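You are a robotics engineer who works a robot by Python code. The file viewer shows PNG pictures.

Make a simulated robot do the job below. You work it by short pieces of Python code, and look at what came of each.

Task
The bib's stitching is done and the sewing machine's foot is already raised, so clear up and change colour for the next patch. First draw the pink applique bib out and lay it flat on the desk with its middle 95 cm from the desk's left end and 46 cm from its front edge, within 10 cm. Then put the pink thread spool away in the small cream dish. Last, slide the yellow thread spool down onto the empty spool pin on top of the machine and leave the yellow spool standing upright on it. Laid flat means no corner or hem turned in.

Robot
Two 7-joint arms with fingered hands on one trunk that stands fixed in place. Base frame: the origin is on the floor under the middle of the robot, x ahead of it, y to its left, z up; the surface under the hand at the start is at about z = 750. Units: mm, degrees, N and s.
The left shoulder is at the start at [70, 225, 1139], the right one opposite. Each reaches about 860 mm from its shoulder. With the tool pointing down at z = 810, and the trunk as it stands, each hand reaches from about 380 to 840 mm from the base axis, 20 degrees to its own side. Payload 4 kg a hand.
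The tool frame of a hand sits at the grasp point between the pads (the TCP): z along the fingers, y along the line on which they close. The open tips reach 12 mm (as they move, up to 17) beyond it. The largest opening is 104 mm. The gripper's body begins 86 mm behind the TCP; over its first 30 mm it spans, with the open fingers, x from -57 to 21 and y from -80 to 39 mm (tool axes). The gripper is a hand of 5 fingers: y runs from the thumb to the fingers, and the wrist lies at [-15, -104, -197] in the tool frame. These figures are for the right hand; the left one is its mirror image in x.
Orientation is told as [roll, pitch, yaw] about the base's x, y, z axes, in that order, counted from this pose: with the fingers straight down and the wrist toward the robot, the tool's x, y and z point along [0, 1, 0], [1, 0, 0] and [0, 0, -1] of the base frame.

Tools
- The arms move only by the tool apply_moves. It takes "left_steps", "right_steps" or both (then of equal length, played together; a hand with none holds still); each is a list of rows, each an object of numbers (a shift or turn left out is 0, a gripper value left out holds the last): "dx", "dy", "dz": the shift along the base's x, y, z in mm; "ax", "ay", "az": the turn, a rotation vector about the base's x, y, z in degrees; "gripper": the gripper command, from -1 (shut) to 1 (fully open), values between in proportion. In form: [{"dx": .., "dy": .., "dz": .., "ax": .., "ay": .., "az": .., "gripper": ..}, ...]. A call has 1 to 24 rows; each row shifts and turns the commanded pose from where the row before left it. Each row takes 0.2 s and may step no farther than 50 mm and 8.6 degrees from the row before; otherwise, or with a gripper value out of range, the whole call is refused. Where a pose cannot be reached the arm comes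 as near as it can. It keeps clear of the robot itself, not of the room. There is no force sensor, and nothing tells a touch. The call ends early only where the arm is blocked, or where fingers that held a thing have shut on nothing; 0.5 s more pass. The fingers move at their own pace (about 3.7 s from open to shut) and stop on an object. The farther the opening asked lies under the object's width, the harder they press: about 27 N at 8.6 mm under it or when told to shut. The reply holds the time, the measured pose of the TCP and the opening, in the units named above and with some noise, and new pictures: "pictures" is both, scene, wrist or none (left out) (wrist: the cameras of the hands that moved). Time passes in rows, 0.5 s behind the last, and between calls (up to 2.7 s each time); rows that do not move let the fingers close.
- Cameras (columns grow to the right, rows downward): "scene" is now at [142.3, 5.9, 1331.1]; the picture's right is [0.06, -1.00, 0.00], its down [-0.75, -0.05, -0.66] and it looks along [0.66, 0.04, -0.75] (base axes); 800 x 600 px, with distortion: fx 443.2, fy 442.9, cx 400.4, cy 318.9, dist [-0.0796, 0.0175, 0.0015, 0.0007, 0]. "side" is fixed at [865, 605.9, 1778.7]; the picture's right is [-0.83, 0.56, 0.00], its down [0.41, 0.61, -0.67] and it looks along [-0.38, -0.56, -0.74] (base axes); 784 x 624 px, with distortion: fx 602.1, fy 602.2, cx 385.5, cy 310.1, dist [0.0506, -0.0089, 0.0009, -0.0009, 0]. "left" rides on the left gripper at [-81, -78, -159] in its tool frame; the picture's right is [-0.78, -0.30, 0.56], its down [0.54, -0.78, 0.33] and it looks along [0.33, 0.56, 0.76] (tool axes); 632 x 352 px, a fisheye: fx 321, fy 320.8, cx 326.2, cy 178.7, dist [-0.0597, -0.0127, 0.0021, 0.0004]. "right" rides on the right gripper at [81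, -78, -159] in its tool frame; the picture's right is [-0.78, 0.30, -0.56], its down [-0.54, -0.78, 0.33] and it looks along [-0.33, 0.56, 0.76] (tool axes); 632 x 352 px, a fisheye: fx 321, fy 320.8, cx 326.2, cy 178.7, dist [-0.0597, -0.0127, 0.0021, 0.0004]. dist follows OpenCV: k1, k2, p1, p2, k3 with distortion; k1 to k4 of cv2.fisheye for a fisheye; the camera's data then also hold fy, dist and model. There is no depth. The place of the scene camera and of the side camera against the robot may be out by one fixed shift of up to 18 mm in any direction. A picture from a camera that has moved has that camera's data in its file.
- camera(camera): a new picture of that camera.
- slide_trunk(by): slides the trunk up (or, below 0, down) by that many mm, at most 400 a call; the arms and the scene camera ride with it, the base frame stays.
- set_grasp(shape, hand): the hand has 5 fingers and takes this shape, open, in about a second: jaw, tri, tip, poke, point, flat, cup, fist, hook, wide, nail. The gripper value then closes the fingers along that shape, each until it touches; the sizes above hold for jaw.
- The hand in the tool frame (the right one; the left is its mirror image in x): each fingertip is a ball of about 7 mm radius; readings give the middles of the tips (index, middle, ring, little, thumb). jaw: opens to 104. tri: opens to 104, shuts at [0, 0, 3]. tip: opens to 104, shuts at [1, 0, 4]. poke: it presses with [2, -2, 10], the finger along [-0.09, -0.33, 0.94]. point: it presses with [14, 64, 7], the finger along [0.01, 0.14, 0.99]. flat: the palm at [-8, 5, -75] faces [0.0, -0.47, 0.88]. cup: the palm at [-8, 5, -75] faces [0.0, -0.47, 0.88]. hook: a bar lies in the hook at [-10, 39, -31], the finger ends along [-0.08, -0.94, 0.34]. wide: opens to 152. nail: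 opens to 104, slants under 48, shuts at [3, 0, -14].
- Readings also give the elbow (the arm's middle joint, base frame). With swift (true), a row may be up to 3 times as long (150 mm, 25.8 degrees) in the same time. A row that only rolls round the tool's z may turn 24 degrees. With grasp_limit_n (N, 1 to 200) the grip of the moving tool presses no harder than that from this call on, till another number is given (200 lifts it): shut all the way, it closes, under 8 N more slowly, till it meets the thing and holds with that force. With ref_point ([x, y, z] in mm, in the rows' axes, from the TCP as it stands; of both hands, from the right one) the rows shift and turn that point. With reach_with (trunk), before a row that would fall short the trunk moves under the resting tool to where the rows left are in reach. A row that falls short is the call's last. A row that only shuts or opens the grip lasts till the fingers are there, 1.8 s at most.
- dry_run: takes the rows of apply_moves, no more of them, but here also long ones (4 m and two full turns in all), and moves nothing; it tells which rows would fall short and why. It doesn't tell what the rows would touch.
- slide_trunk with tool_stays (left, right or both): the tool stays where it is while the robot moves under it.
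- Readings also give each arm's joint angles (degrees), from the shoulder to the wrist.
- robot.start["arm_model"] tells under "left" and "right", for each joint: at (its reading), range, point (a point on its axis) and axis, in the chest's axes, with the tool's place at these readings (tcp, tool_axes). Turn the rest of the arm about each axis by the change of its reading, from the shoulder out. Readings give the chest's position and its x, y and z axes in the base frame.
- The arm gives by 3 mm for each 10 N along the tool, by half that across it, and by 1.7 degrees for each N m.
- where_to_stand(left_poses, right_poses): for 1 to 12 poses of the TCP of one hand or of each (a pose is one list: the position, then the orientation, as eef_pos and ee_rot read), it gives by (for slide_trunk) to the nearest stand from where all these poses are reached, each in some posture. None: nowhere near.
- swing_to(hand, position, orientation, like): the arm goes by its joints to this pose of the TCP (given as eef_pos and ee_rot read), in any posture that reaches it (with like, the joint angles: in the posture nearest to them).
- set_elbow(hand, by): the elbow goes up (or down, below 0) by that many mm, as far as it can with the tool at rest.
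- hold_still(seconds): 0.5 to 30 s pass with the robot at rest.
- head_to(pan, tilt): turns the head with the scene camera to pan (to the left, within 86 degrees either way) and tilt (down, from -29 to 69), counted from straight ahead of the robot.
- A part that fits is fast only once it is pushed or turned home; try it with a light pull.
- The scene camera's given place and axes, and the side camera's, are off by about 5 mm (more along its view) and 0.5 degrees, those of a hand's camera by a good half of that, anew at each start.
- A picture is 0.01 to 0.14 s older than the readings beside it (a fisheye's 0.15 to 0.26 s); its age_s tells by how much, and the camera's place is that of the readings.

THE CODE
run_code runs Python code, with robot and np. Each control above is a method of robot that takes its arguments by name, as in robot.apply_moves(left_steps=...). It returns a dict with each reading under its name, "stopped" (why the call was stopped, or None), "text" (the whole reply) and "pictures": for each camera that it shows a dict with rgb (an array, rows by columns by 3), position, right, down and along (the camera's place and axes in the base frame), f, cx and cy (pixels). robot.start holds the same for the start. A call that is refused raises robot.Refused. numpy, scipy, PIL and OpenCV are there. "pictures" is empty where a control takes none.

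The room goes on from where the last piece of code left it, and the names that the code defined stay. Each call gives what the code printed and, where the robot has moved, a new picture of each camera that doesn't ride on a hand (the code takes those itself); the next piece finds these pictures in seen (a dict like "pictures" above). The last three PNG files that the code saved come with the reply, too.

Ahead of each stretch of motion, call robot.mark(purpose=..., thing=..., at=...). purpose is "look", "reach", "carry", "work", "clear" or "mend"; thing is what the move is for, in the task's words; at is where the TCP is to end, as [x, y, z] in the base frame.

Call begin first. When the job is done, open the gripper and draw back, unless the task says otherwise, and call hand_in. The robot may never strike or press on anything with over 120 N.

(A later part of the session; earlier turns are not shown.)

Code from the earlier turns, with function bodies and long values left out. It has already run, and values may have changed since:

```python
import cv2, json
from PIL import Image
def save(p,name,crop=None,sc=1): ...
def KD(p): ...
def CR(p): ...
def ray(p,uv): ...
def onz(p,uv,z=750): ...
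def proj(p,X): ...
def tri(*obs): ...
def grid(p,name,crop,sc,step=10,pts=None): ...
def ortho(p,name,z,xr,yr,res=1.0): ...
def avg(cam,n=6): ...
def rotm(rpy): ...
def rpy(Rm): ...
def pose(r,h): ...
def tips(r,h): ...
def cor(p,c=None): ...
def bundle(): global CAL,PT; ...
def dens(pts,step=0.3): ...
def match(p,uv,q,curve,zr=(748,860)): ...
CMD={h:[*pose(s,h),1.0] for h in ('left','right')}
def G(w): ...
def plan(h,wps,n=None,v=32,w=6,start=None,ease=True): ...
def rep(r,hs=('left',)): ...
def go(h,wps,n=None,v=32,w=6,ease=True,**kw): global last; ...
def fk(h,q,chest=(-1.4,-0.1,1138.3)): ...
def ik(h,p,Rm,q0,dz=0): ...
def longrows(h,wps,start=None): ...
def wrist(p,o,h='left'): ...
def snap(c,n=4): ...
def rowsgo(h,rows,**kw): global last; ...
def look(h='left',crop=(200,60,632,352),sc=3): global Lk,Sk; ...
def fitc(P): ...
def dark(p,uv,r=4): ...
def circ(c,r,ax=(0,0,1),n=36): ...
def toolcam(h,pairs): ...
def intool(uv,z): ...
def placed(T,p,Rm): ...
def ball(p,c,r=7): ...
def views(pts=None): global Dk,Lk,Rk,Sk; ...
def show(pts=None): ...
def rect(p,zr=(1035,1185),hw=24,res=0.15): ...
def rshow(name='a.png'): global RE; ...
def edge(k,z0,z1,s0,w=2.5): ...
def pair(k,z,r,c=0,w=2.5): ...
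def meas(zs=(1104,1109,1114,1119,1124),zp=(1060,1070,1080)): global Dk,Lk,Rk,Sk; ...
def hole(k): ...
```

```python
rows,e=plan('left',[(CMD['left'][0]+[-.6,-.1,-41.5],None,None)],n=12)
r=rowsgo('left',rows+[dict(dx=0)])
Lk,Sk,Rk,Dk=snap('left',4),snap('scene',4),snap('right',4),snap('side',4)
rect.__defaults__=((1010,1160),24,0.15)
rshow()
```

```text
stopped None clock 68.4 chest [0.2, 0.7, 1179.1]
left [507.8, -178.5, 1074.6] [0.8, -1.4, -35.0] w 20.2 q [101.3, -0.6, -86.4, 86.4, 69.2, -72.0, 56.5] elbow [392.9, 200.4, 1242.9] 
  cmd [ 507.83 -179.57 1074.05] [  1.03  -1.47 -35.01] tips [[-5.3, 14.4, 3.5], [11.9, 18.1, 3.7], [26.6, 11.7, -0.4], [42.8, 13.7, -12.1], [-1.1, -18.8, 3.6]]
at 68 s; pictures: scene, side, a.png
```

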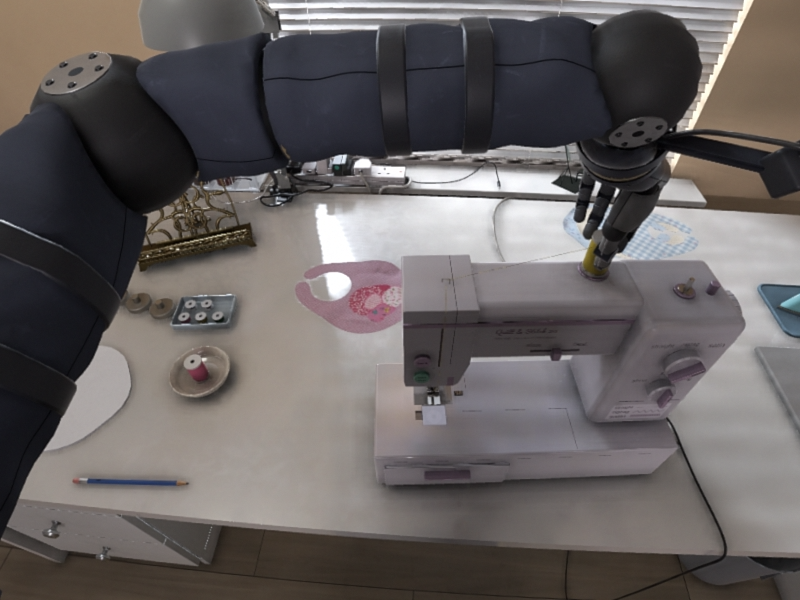

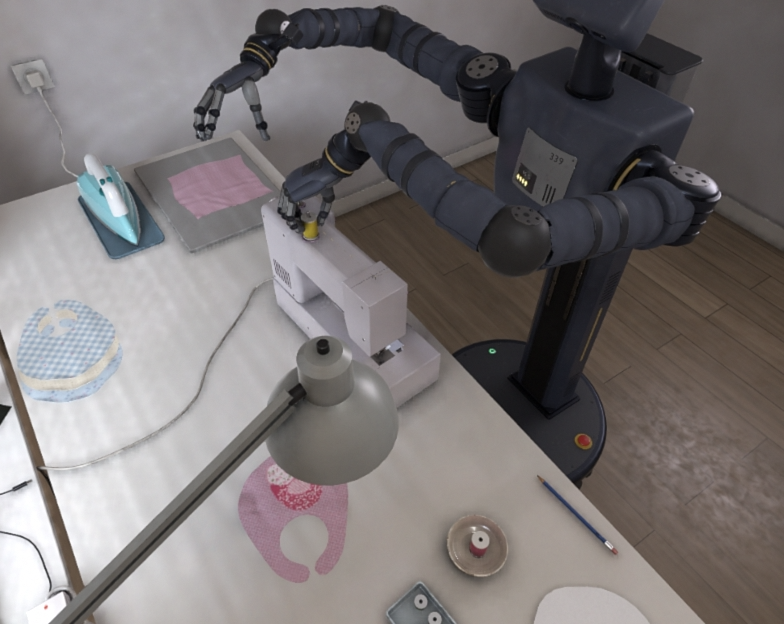

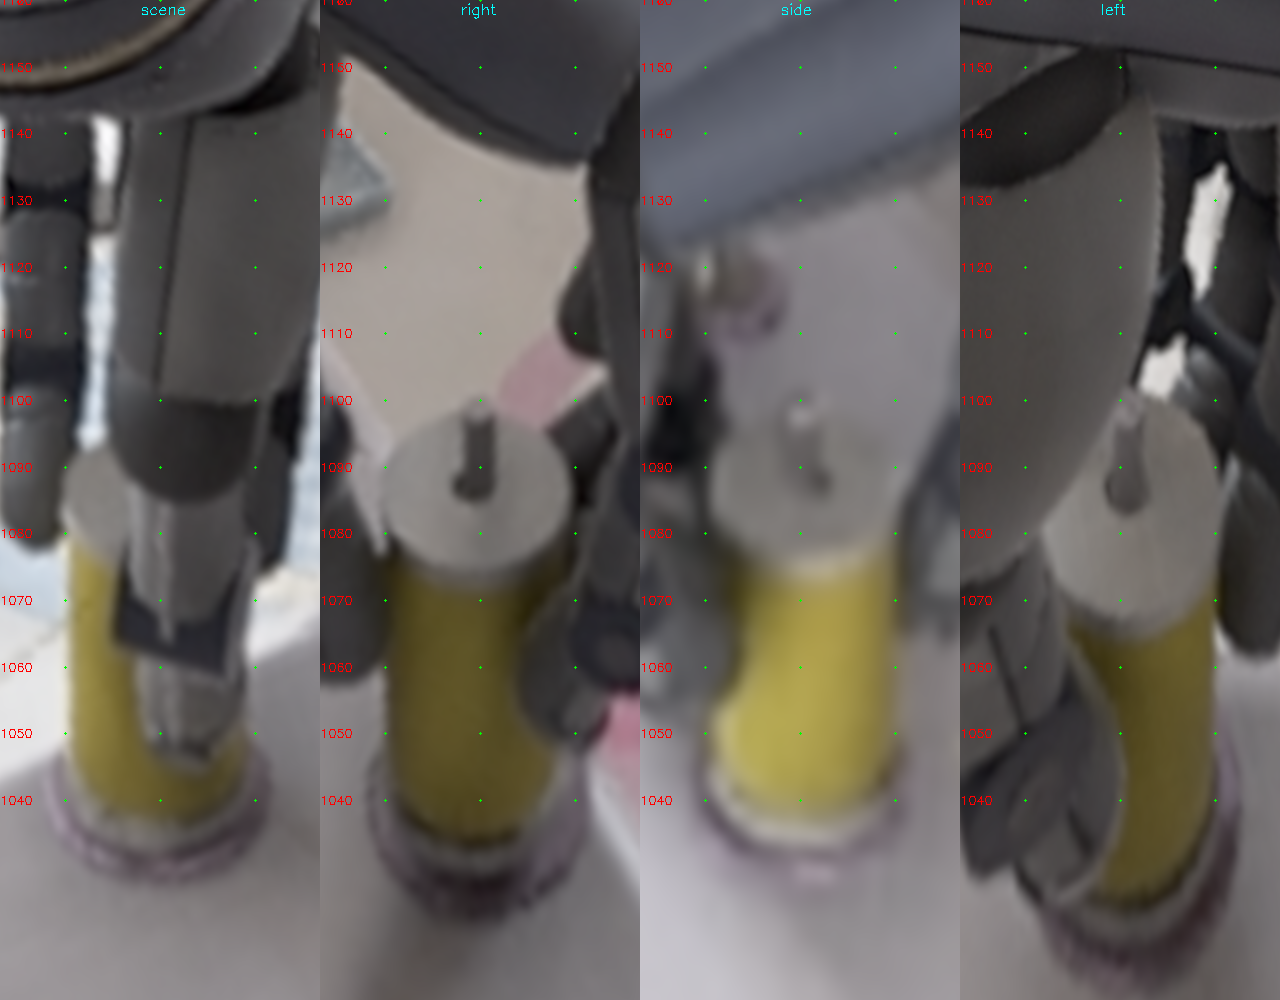

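```python
r=rowsgo('left',[dict(dz=-1),dict(dz=-.7)])
robot.mark(purpose='clear',thing='yellow thread spool',at=[480,60,1185])
st=[CMD['left'][0],CMD['left'][1],G(60)]
r2,e=plan('left',[((507.5,-179,1140),None,G(70)),((500,-130,1180),(0,0,-32),G(85)),((480,60,1185),(0,0,-22),1.0)],v=26,start=st)
r=rowsgo('left',[dict(gripper=G(60))]+r2)
last=robot.hold_still(seconds=1.0)
Lk,Sk,Rk,Dk=snap('left',4),snap('scene',4),snap('right',4),snap('side',4)
rshow()
ortho(cor(Lk),'b.png',751,(450,950),(-100,460),0.6)
ortho(cor(Sk),'c.png',750,(250,1350),(-800,1200),1.6)
```

```text
stopped None clock 69.0 chest [0.0, 0.8, 1179.2]
left [508.0, -179.3, 1074.7] [0.8, -1.4, -35.0] w 19.5 q [101.2, -0.7, -86.5, 86.4, 69.1, -71.9, 56.5] elbow [395.2, 201.1, 1243.8] 
  cmd [ 507.83 -179.57 1072.35] [  1.03  -1.47 -35.01] tips [[-5.3, 14.4, 3.5], [11.9, 18.1, 3.7], [26.6, 11.7, -0.4], [42.8, 13.7, -12.1], [1.0, -17.9, 3.6]]
stopped None clock 74.0 chest [0.6, -0.1, 1178.1]
left [479.1, 60.2, 1185.8] [0.0, 0.2, -22.3] w 98.7 q [110.3, 35.3, -74.7, 111.1, 85.0, -88.0, 55.5] elbow [332.1, 401.1, 1278.9] 
  cmd [ 480.   60. 1185.] [  0.   0. -22.] tips [[-6.2, 58.2, 3.9], [10.5, 58.9, 4.0], [28.0, 59.0, -0.4], [42.0, 54.0, -16.9], [0.5, -60.6, 2.6]]
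at 75 s; pictures: scene, side, a.png, b.png, c.png
```

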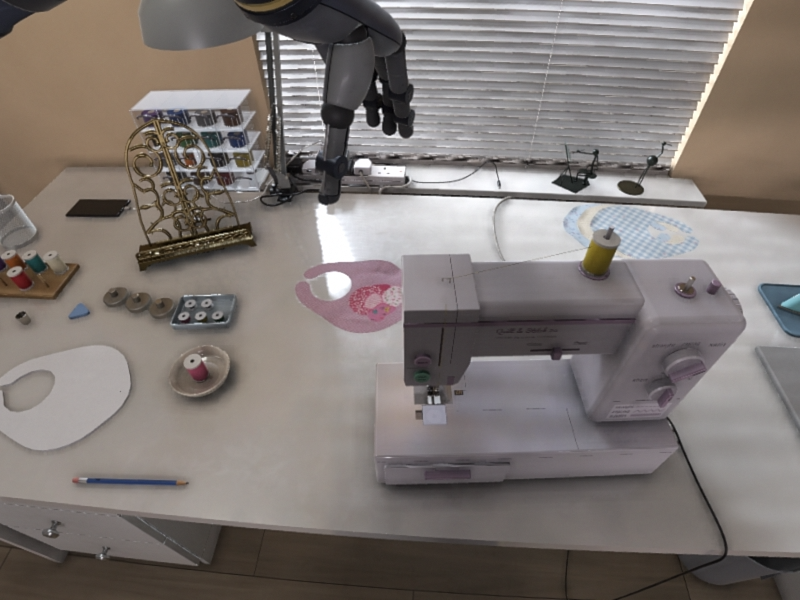

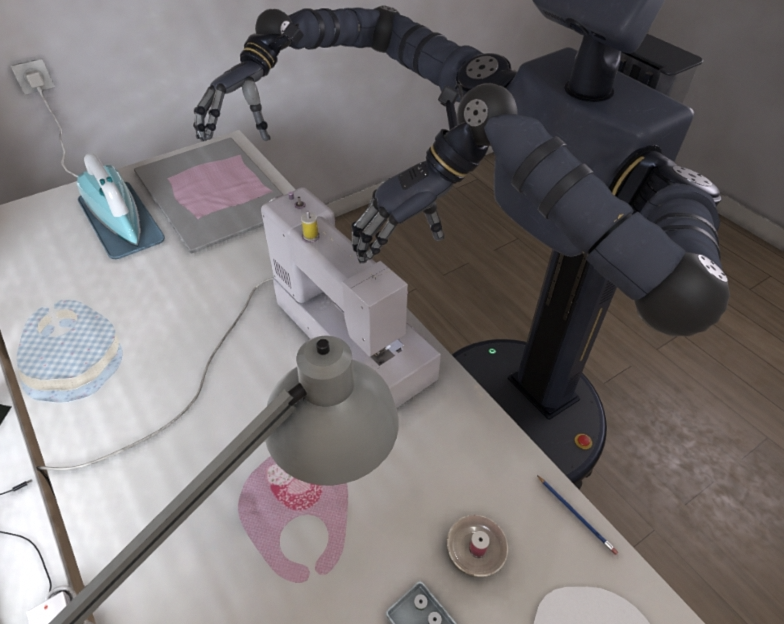

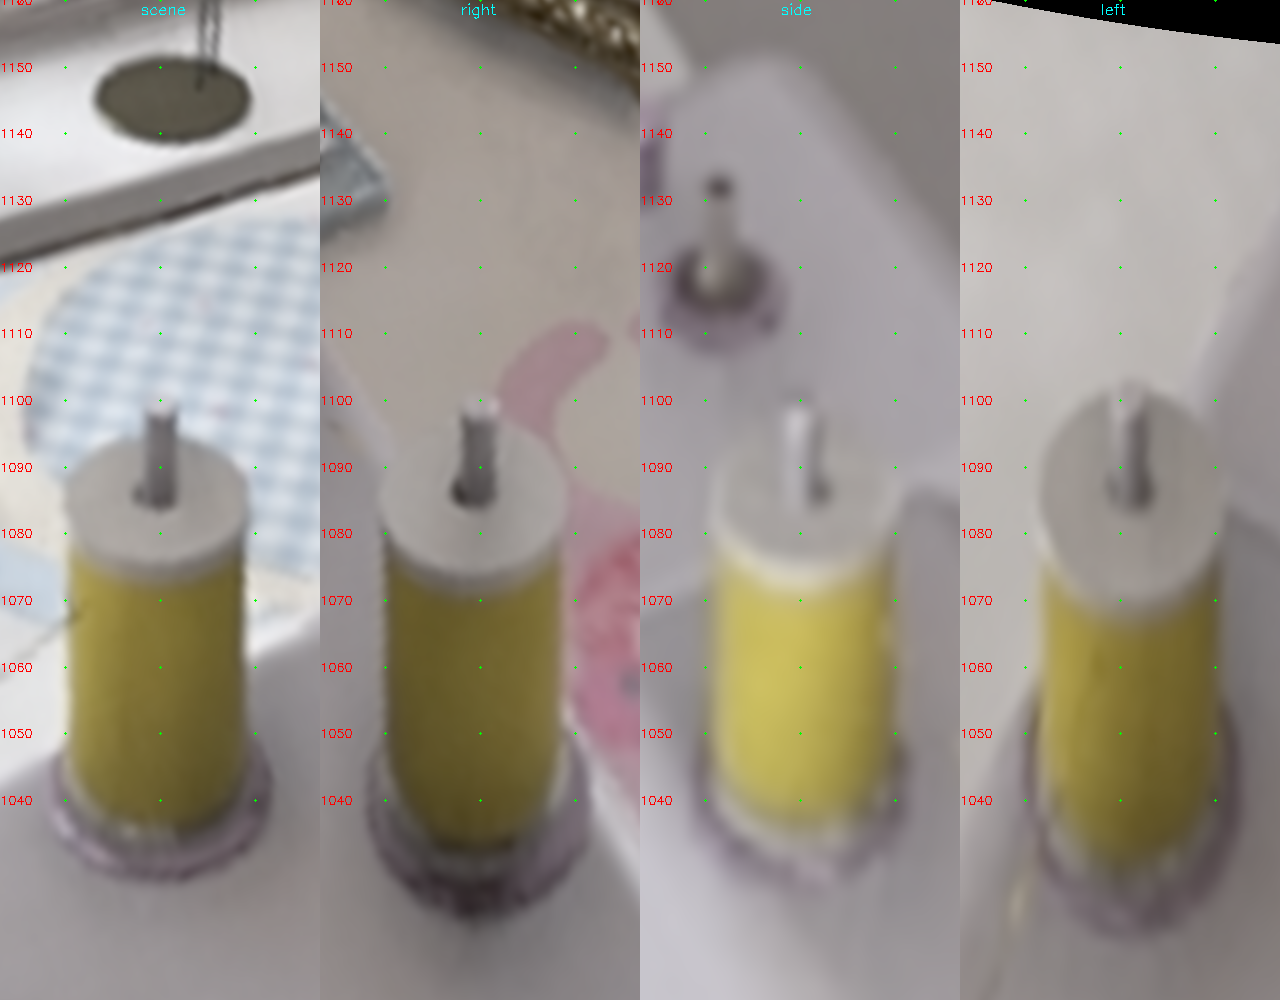

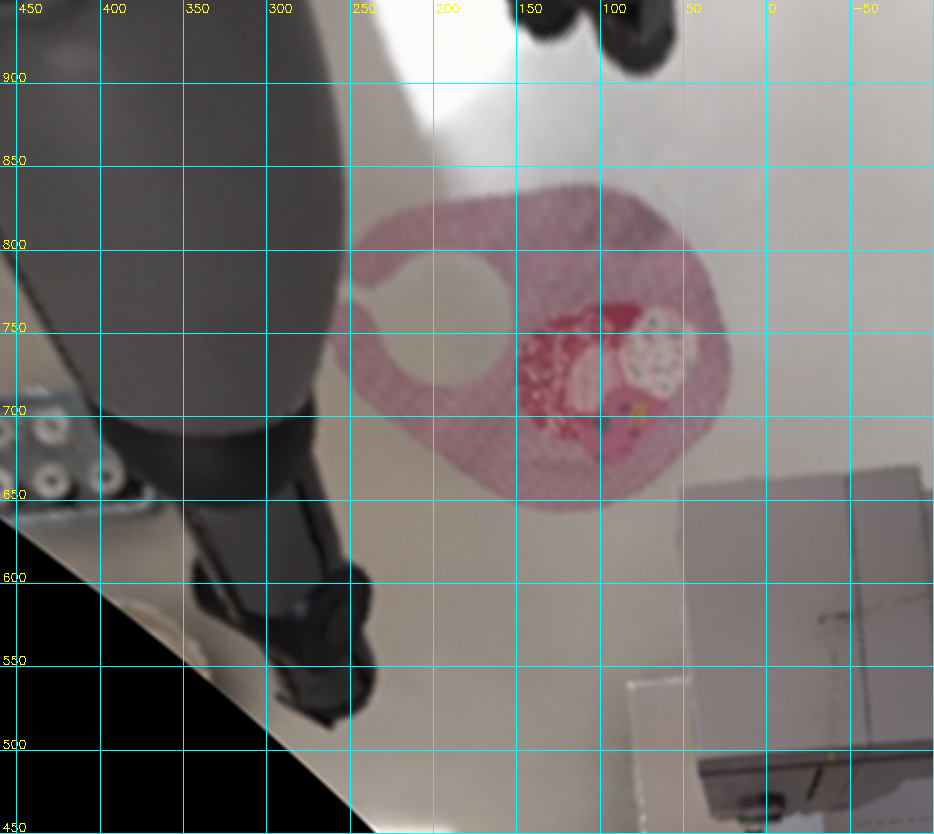

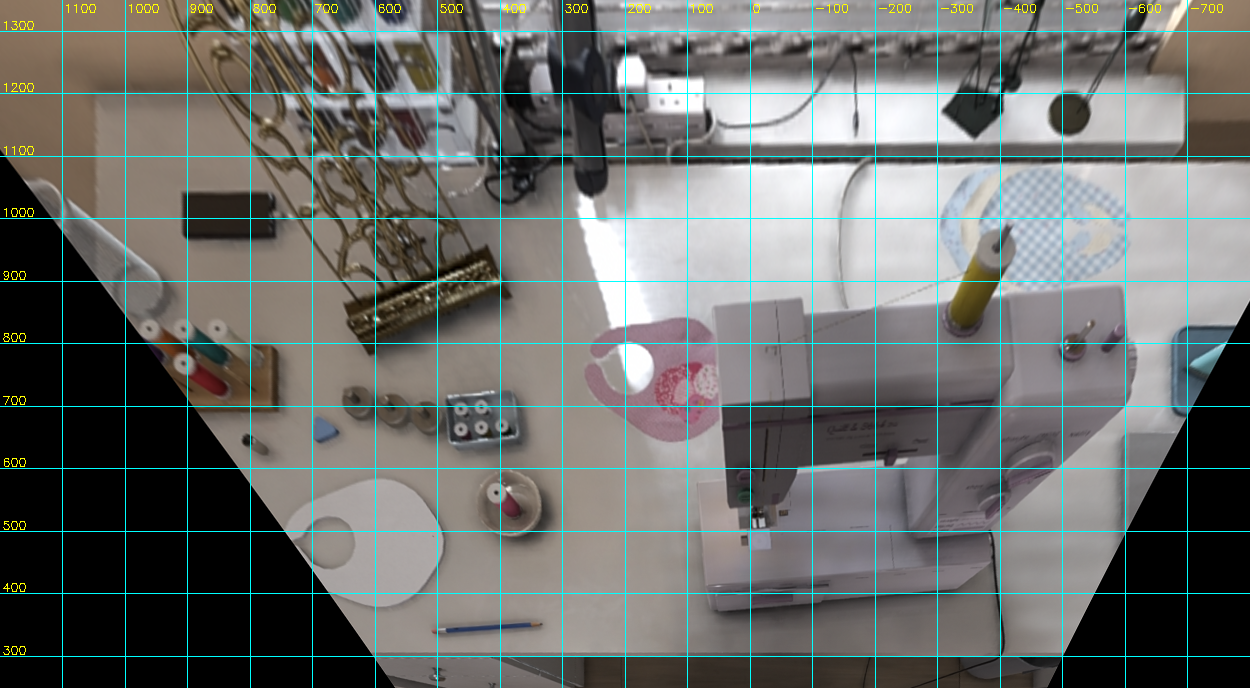

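```python
ims=[]
for p in (Lk,Rk,Sk,Dk):
    ortho(cor(p),'t.jpg',752,(625,860),(0,285),0.45); ims.append(np.array(Image.open('t.jpg')))
Image.fromarray(np.vstack([np.hstack(ims[:2]),np.hstack(ims[2:])])).save('a.png')
xs=np.arange(625,860.);ys=np.arange(0,285.);X,Y=np.meshgrid(xs,ys,indexing='ij'); M=np.zeros(X.shape,bool)
for p in (Lk,Dk):
    u=proj(cor(p),np.stack([X.ravel(),Y.ravel(),np.full(X.size,752)],1)).astype(np.float32)
    im=cv2.remap(np.asarray(p['rgb'],np.float32),u[:,0].reshape(X.shape),u[:,1].reshape(X.shape),1); M|=(im[...,0]-im[...,1])>20
M|=((X-740)**2+(Y-66)**2<30**2)|((X-722)**2+(Y-105)**2<25**2)
c=np.array([X[M].mean(),Y[M].mean()]); print('middle',c,'from left',1046-c[1],'from front',c[0]-306,'off',np.linalg.norm(c-[766,96]))
```

```text
middle [741.7 129.4] from left 916.6037067681615 from front 435.6957140493132 off 41.303882592314395
at 75 s; pictures: a.png
```

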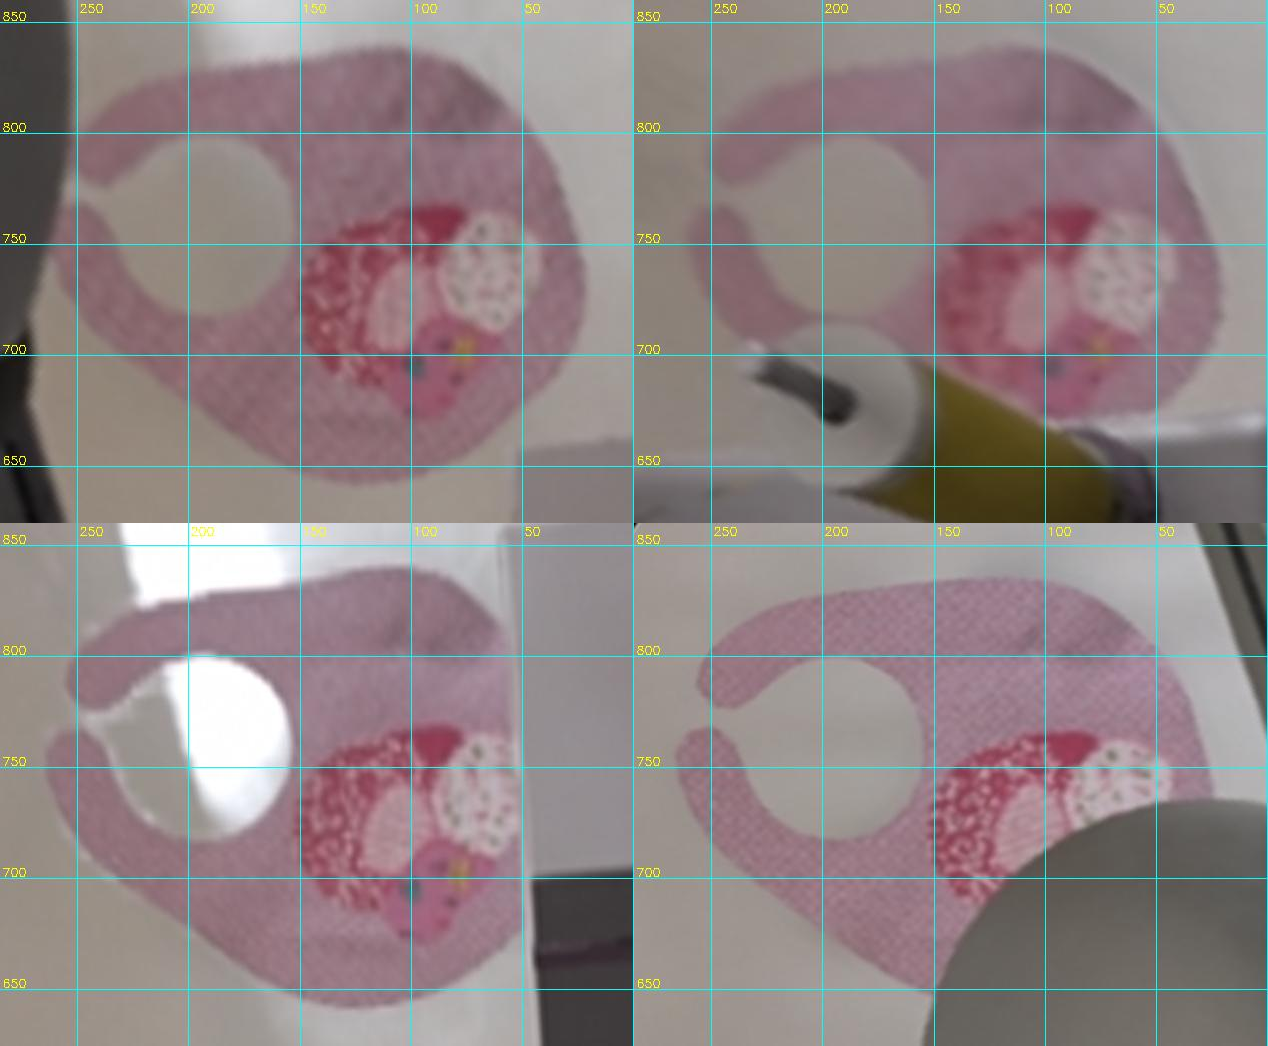

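Request:
hand_in()

```text
Handed in.
```

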